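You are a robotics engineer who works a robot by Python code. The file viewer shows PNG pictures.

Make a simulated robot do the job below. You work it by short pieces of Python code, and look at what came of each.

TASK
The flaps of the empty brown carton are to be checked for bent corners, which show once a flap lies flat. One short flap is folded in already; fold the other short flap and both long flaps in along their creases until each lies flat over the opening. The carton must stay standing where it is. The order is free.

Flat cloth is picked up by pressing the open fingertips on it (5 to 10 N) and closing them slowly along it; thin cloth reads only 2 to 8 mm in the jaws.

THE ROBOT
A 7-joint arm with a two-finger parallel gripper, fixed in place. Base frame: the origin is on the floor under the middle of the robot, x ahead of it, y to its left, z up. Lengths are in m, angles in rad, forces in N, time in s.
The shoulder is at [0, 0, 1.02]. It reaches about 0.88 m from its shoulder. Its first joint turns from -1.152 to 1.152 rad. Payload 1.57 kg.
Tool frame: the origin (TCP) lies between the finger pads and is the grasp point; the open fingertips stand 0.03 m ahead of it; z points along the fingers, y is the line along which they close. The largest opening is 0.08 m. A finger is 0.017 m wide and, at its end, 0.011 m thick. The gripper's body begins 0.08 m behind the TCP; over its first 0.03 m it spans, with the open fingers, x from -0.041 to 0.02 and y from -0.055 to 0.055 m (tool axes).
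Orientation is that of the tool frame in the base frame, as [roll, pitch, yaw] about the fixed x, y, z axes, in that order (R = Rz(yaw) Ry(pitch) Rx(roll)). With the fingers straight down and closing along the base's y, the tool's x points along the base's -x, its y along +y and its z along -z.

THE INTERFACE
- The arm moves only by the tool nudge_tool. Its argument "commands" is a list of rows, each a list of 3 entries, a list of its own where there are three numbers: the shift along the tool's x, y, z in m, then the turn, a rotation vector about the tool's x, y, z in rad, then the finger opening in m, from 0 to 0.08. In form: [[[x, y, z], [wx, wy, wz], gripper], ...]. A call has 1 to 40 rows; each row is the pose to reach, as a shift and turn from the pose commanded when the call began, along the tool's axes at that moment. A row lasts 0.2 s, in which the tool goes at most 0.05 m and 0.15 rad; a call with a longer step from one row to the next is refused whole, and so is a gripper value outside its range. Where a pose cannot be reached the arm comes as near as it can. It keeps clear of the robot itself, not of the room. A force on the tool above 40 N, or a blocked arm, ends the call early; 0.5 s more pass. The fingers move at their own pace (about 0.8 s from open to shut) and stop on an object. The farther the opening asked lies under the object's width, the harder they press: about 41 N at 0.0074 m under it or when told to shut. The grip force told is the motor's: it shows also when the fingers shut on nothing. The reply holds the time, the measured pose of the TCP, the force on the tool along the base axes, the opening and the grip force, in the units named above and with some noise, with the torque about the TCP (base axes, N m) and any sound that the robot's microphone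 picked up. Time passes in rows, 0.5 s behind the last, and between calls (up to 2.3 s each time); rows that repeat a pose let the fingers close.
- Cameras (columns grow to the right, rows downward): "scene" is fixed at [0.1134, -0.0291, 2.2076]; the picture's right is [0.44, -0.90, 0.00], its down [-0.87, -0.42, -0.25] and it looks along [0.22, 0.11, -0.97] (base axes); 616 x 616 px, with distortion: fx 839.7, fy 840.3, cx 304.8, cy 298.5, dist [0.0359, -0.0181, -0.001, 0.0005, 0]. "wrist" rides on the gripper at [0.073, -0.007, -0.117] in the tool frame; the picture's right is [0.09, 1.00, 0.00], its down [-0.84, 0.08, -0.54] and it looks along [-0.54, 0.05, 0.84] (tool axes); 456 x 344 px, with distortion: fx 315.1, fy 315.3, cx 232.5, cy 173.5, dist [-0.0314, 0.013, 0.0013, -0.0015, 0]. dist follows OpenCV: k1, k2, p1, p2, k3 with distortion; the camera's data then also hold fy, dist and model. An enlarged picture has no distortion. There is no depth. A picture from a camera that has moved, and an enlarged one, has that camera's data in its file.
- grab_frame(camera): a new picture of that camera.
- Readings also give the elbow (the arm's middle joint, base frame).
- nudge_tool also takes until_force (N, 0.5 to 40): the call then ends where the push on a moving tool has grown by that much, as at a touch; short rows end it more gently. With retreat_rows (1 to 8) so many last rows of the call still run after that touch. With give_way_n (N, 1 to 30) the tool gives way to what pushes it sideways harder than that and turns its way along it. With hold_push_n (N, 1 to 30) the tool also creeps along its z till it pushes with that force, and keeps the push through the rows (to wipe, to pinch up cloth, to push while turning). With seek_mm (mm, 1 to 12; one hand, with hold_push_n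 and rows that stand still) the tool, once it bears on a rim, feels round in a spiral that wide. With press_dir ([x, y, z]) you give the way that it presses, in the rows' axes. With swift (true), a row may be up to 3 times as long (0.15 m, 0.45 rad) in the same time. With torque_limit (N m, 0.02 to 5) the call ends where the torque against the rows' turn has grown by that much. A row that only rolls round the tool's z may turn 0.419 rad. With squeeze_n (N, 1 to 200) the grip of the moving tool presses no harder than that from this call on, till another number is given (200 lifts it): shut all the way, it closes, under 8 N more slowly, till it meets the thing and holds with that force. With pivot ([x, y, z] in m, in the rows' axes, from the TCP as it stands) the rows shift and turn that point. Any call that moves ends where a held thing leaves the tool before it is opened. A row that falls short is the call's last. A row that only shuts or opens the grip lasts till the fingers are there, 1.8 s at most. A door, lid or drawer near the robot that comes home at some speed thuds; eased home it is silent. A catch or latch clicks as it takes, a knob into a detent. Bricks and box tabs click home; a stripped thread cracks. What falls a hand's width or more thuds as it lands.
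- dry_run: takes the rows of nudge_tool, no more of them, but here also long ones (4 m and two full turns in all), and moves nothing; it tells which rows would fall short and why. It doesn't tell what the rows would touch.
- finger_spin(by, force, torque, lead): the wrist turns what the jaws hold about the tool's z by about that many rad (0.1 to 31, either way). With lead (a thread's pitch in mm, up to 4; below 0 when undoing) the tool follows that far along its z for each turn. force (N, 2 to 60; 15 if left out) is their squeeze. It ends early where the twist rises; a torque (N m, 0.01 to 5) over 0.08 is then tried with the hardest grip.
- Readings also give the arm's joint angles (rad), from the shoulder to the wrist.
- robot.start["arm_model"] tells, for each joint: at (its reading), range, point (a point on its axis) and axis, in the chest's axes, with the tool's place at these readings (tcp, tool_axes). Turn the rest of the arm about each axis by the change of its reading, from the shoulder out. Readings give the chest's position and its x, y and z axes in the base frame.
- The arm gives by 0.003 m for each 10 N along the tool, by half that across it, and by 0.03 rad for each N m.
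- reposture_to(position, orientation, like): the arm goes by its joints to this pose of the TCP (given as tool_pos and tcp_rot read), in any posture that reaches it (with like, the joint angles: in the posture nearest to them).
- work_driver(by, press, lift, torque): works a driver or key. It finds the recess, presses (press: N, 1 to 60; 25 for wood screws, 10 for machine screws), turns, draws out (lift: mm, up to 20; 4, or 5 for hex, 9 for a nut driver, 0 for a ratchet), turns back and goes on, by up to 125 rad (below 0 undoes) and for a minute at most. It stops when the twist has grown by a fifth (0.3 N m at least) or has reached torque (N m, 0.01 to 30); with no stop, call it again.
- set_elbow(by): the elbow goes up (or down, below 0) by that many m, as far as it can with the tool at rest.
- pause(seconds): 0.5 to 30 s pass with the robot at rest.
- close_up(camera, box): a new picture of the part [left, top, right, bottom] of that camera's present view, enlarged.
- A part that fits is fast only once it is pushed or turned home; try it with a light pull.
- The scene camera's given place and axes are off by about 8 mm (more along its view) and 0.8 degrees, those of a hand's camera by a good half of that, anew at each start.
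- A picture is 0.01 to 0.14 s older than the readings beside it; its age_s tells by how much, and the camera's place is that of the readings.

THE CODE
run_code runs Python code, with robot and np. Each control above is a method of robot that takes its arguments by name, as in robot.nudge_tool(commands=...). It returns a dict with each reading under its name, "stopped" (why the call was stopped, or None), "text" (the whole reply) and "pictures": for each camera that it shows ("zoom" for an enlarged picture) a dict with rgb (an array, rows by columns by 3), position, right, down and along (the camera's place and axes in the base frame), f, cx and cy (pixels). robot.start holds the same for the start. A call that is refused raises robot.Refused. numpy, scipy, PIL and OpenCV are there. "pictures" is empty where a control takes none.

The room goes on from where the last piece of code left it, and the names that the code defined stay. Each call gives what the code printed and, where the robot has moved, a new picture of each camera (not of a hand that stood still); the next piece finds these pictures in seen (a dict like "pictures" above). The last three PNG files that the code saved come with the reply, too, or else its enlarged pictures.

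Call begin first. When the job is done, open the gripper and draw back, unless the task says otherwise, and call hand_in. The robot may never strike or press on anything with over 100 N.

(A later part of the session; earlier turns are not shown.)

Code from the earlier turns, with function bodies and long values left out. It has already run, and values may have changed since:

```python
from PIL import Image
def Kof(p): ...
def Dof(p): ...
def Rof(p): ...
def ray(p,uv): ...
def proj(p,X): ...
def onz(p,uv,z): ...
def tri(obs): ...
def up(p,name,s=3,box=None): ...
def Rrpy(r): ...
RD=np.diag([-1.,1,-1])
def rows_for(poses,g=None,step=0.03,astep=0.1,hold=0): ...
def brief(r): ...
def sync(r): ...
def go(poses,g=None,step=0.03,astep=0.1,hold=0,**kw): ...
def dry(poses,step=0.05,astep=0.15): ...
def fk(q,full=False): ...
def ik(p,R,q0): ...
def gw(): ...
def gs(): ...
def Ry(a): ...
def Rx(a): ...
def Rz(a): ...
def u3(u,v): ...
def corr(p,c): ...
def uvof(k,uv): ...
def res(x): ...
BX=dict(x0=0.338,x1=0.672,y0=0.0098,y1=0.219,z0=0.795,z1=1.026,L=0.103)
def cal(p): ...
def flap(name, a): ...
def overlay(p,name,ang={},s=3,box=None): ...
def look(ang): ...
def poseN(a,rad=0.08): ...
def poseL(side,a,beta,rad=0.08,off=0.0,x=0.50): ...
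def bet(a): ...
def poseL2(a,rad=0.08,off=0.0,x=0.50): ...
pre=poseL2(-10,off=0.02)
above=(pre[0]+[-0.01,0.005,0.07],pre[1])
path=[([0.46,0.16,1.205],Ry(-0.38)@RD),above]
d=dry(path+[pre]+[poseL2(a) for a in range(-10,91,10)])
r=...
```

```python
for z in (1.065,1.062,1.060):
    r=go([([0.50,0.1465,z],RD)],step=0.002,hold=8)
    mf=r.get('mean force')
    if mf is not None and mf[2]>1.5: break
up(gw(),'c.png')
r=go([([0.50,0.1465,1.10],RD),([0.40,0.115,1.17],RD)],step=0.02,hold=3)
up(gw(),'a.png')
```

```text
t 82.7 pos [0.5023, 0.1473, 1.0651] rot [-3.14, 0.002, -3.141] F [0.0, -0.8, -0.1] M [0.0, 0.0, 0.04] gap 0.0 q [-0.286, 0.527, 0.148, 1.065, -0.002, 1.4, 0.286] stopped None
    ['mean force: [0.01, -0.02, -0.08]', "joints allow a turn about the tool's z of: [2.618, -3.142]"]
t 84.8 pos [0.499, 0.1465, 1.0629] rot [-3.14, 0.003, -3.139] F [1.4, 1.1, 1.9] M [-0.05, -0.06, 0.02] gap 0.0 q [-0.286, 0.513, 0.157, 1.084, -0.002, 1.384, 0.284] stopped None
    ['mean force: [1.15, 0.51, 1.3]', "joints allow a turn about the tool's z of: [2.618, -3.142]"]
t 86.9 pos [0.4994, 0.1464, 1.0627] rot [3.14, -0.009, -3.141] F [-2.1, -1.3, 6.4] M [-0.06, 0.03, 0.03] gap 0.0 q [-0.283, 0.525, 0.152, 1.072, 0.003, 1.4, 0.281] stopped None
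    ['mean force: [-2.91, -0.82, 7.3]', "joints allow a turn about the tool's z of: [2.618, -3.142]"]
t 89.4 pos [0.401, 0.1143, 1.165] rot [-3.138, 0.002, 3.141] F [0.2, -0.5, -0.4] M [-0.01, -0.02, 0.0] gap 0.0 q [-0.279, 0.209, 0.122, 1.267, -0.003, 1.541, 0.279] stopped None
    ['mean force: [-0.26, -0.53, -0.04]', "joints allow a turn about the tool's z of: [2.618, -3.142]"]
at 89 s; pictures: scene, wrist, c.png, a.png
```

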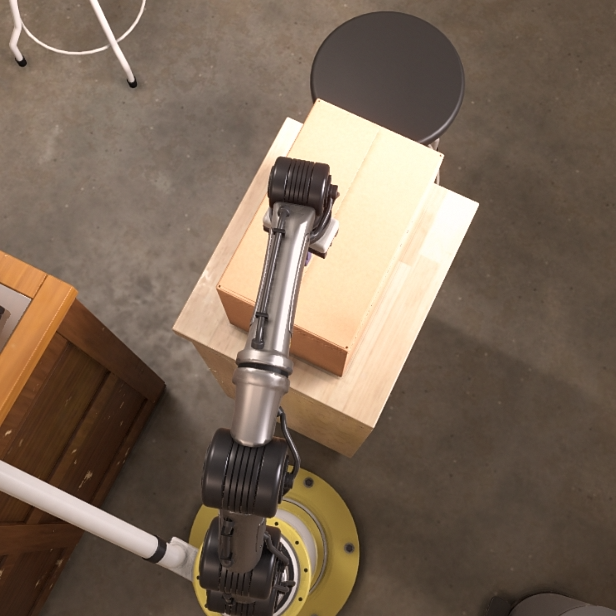

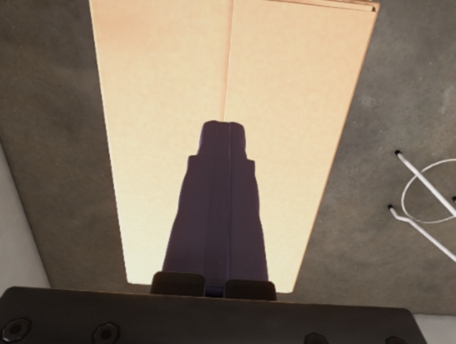

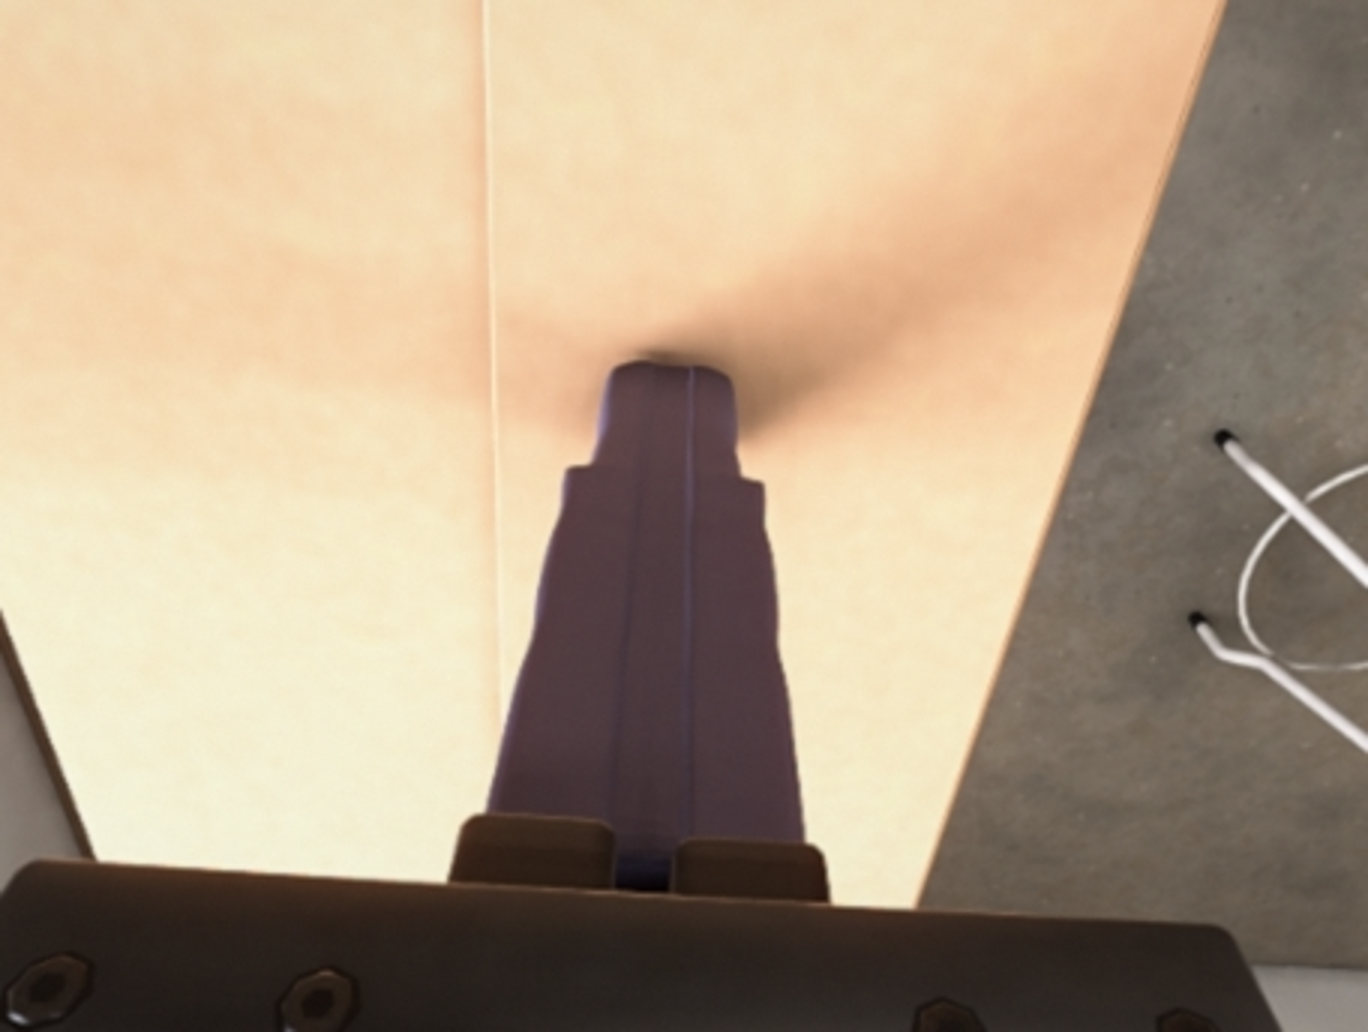

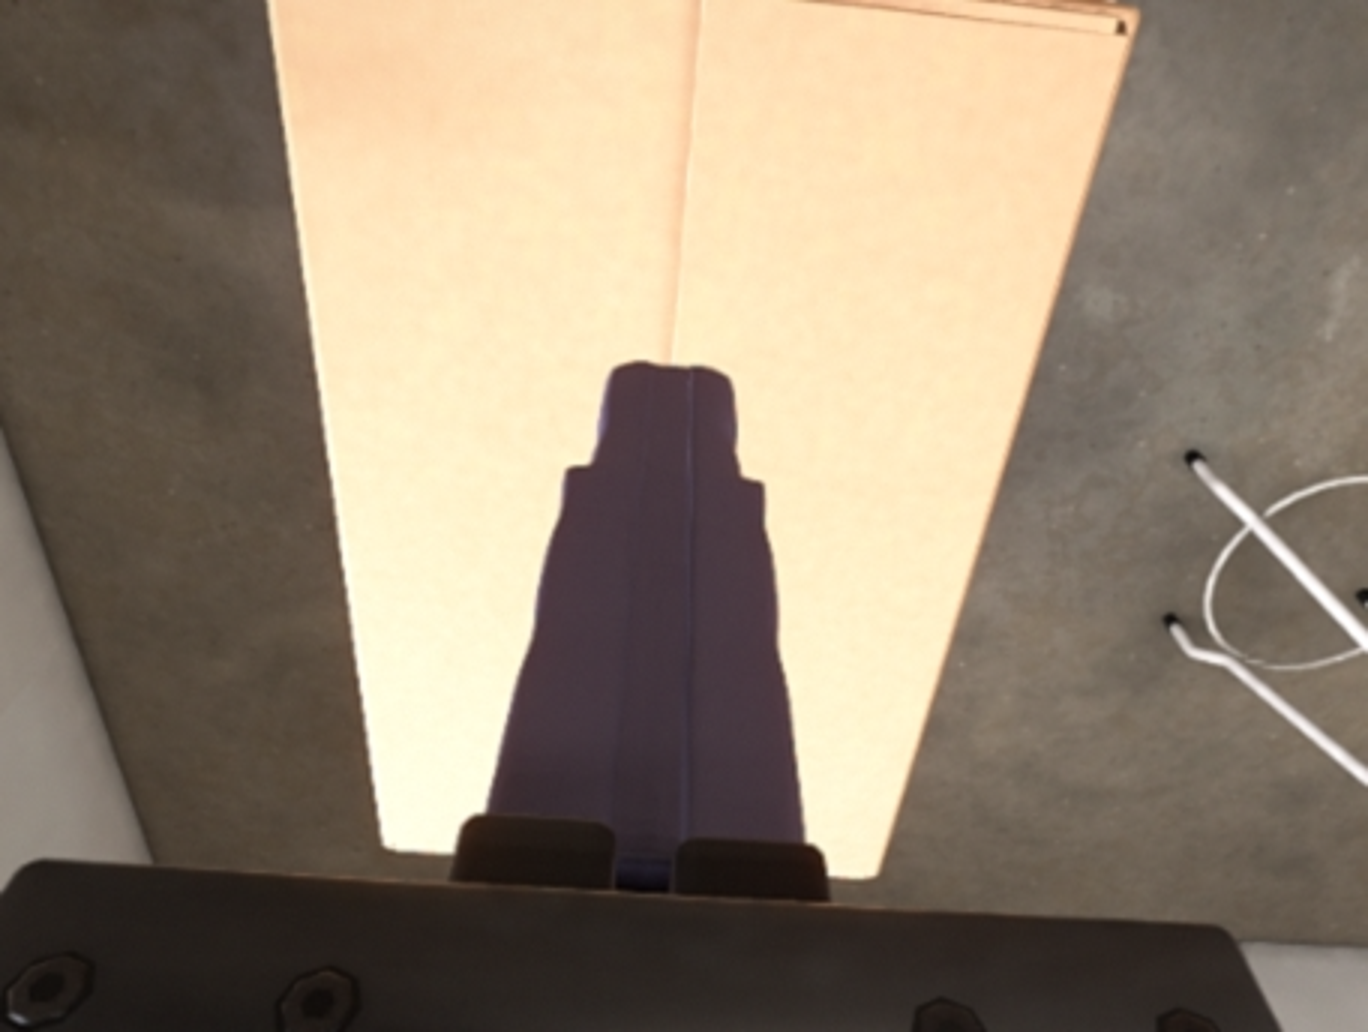

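```python
Rv=Ry(-0.42)@RD
path=[([0.28,0.115,1.16],Ry(-0.2)@RD),([0.27,0.115,1.07],Rv)]
d=dry(path)
print(ik(np.array(path[-1][0]),Rv,np.array(r['joint angles'])))
if 'every row' in d['text']:
    r=go(path,g=0.08,step=0.02,hold=4)
    print(r['elbow'])
    W6=gw();up(W6,'a.png');overlay(W6,'b.png',dict(R=90,L=90))
```

```text
5 every row is in reach
(array([-0.569 , -0.4647,  0.4292,  2.0535, -0.3148,  0.7889,  0.7542]), np.float64(1.1553356834711294e-05))
t 92.7 pos [0.2686, 0.1149, 1.0689] rot [3.141, 0.421, -3.142] F [0.4, -0.2, 0.6] M [0.0, -0.02, 0.0] gap 0.0798 q [-0.571, -0.405, 0.316, 2.128, -0.325, 0.768, 0.768] stopped None
    ['mean force: [0.04, -0.08, -0.36]', "joints allow a turn about the tool's z of: [2.269, -3.665]"]
[-0.0519, -0.0323, 1.3768]
at 93 s; pictures: scene, wrist, a.png, b.png
```

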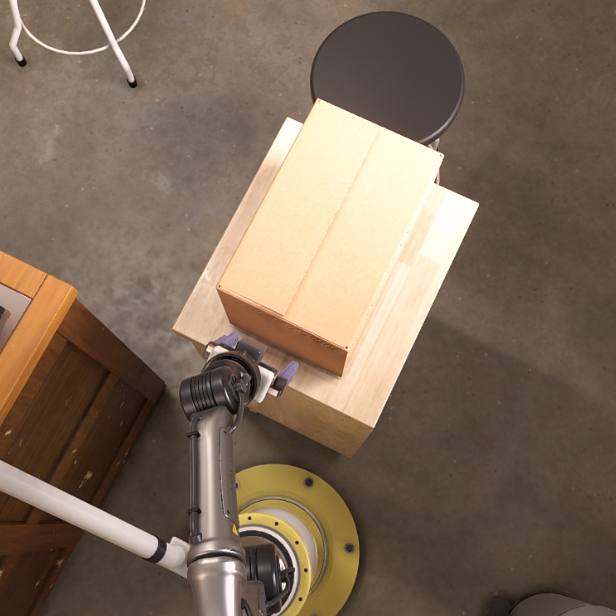

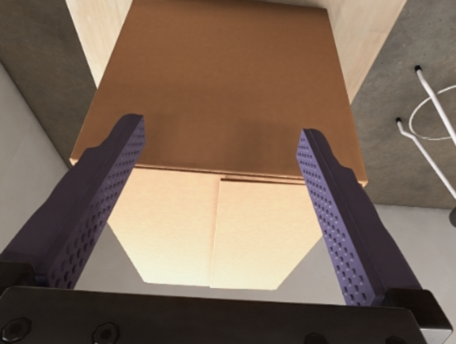

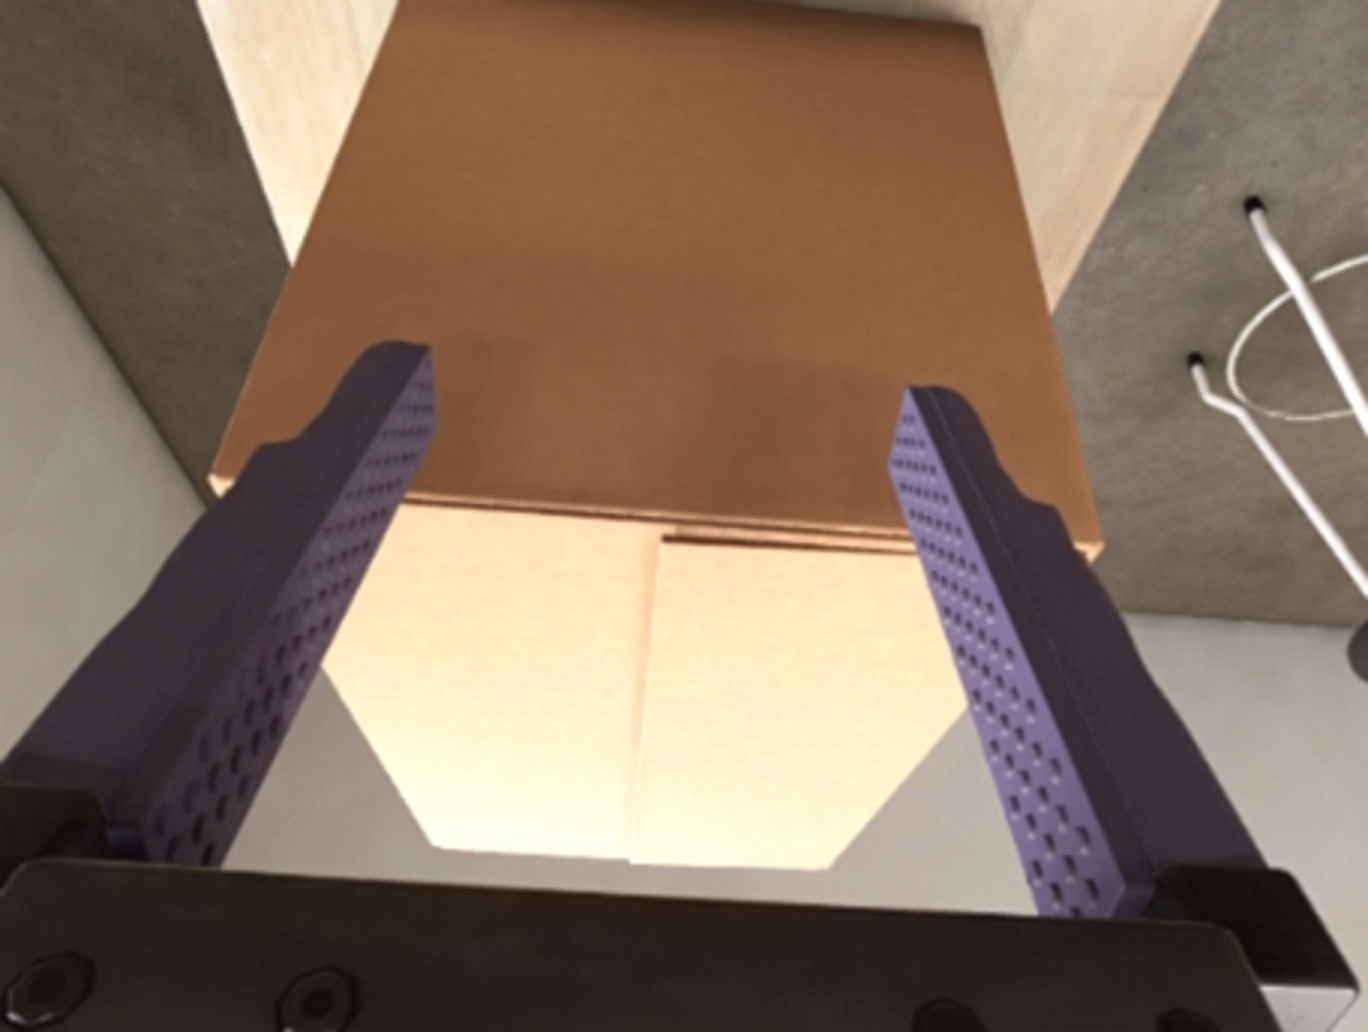

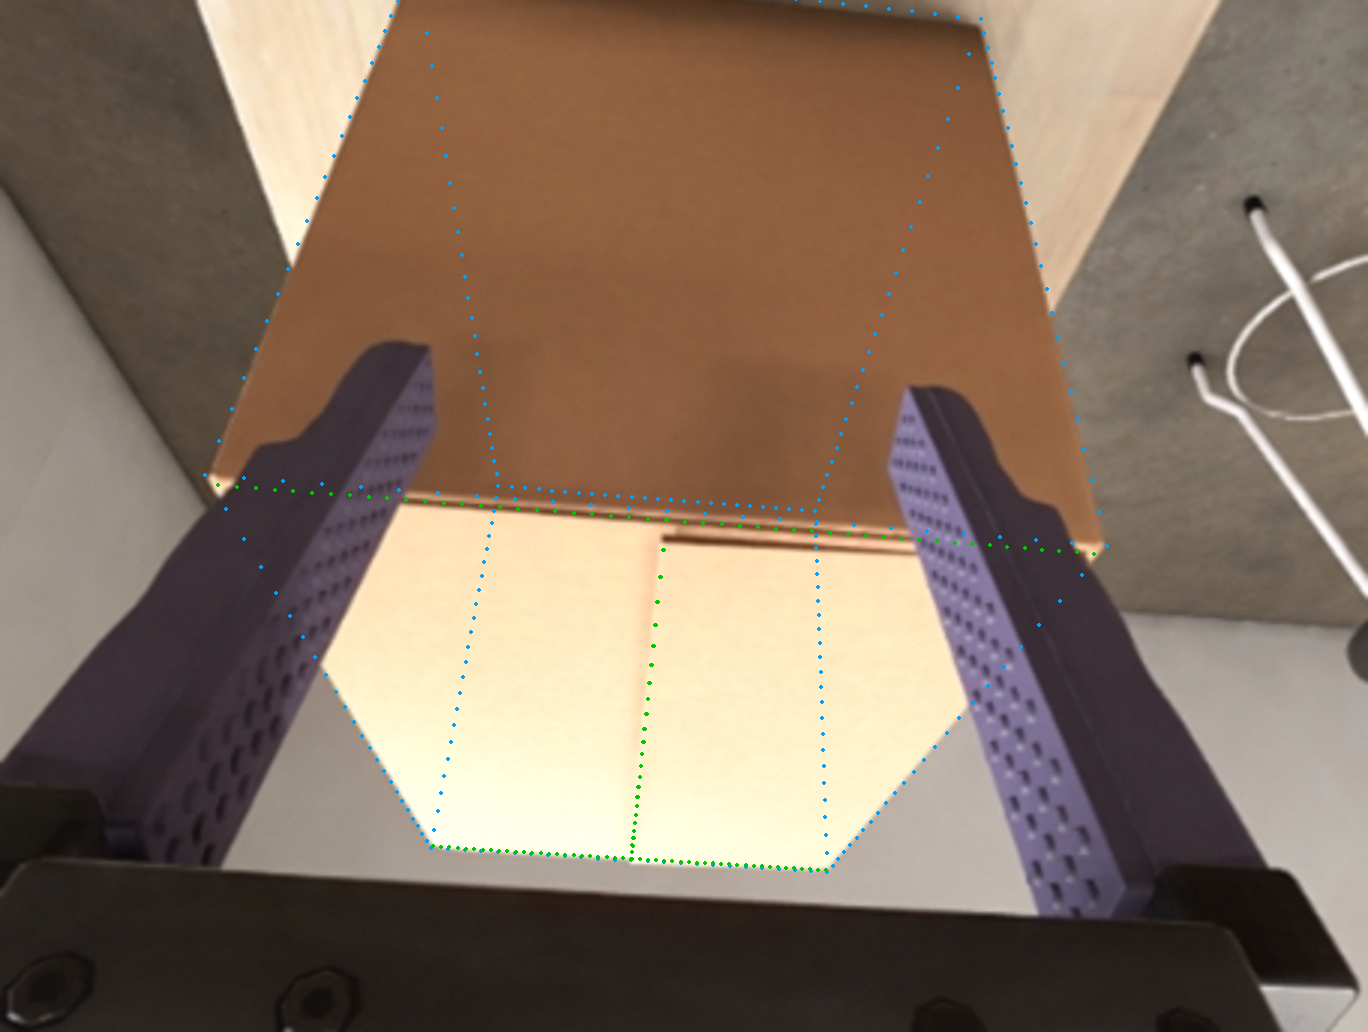

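```python
z=robot.close_up(camera='wrist',box=[130,130,310,230])['pictures']['zoom']
Image.fromarray(z['rgb']).save('c.png')
q=cal(W6)
for nm,uv in dict(Rmid=(655,521),Rout=(402,503),Lmid=(663,541),Lout=(915,555)).items():
    o_,d_=ray(q,u3(*uv));print(nm,o_+d_*(0.343-o_[0])/d_[0])
path=[([0.26,0.13,1.17],Ry(-0.2)@RD),([0.243,0.30,1.22],RD)]
d=dry(path)
r=go(path,step=0.025,hold=2)
r=robot.pause(seconds=8);brief(r)
S1=gs();overlay(S1,'b.png',dict(R=90,L=90),box=(160,40,500,420))
z=robot.close_up(camera='scene',box=[180,70,480,390])['pictures']['zoom']
Image.fromarray(z['rgb']).save('a.png')
```

```text
Rmid [0.343  0.1118 1.0259]
Rout [0.343  0.0532 1.0263]
Lmid [0.343  0.114  1.0312]
Lout [0.343  0.1735 1.0297]
7 every row is in reach
t 95.8 pos [0.243, 0.3016, 1.2217] rot [3.138, 0.003, 3.138] F [0.2, -0.9, 0.0] M [0.0, 0.0, 0.04] gap 0.0798 q [-0.892, 0.195, 0.009, 1.234, 0.0, 1.696, 0.895] stopped None
    ['mean force: [-0.27, -0.12, 0.52]', "joints allow a turn about the tool's z of: [2.094, -3.84]"]
t 103.8 pos [0.2432, 0.3012, 1.2215] rot [3.136, 0.001, 3.138] F [-0.1, 0.3, 1.0] M [0.01, -0.01, 0.05] gap 0.0798 q [-0.89, 0.194, 0.01, 1.236, 0.002, 1.695, 0.894] stopped None
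    ['mean force: [-0.09, 0.02, 0.02]']
at 104 s; pictures: scene, wrist, c.png, b.png, a.png
```

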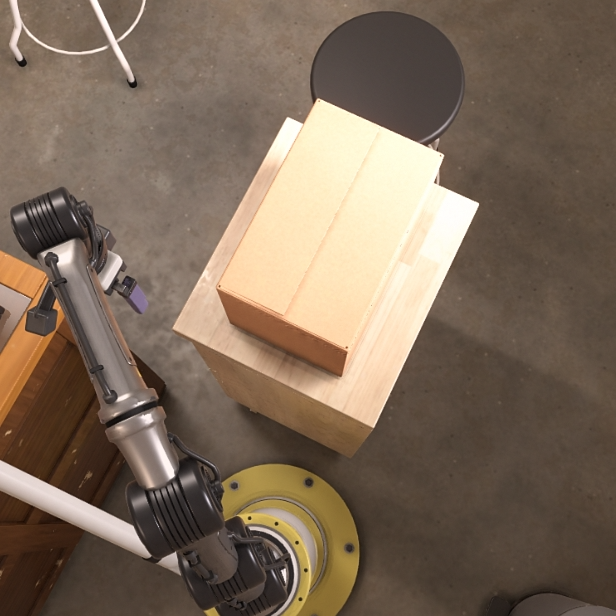

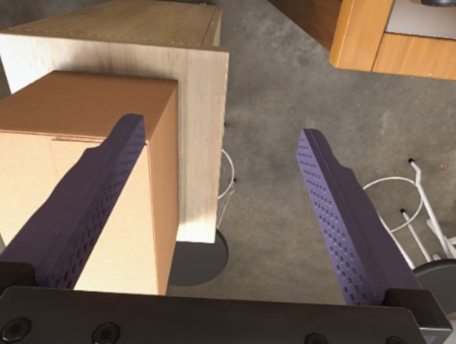

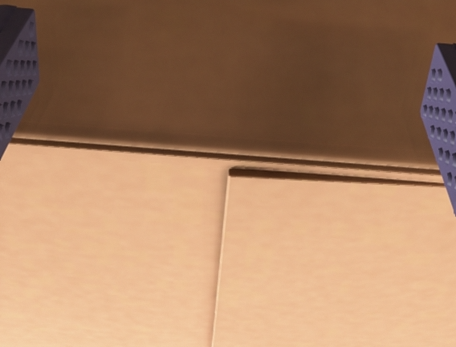

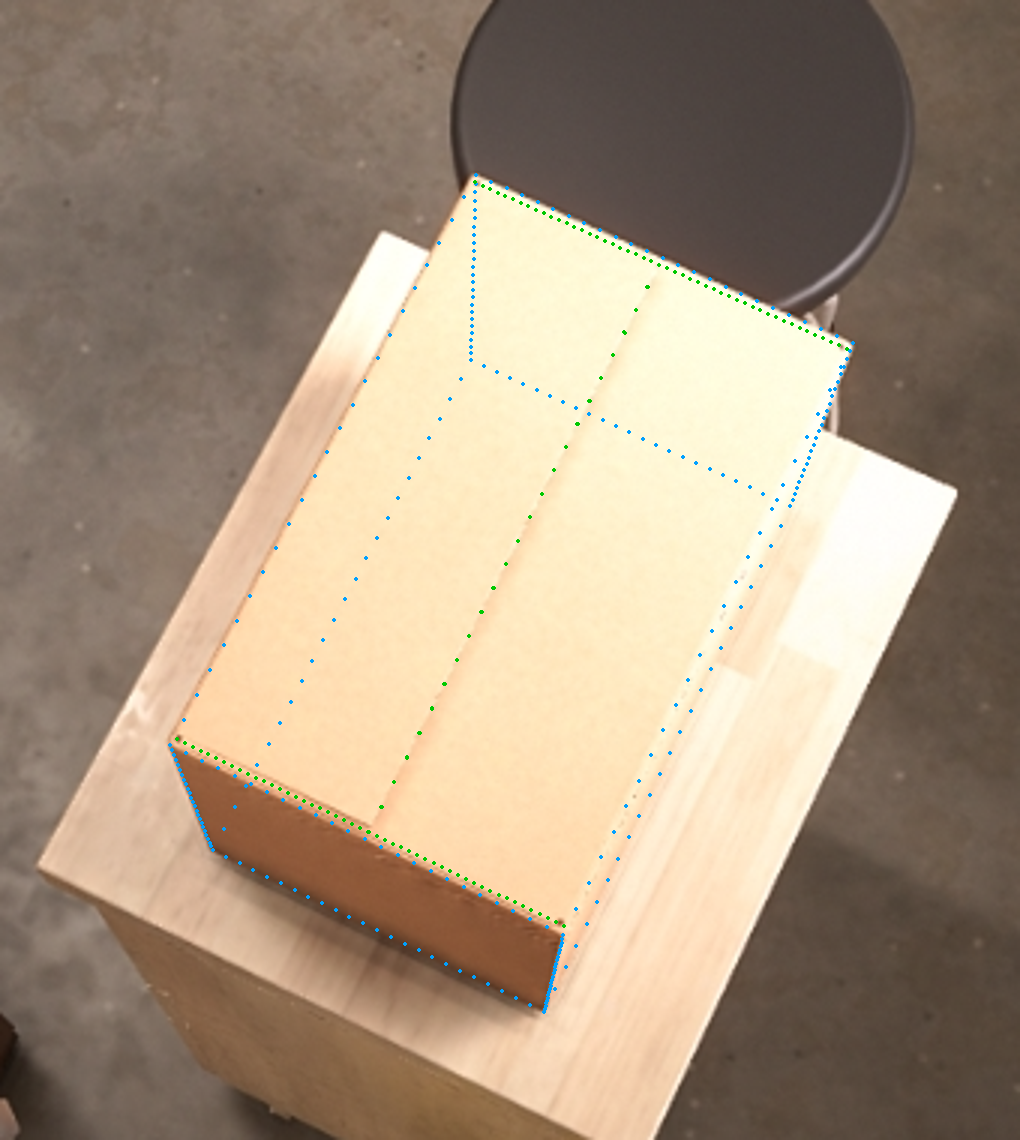

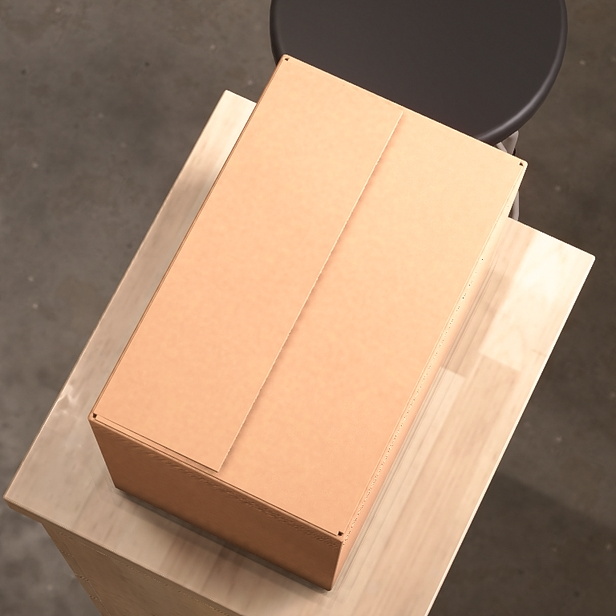

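Request:
hand_in()

```text
Handed in.
```

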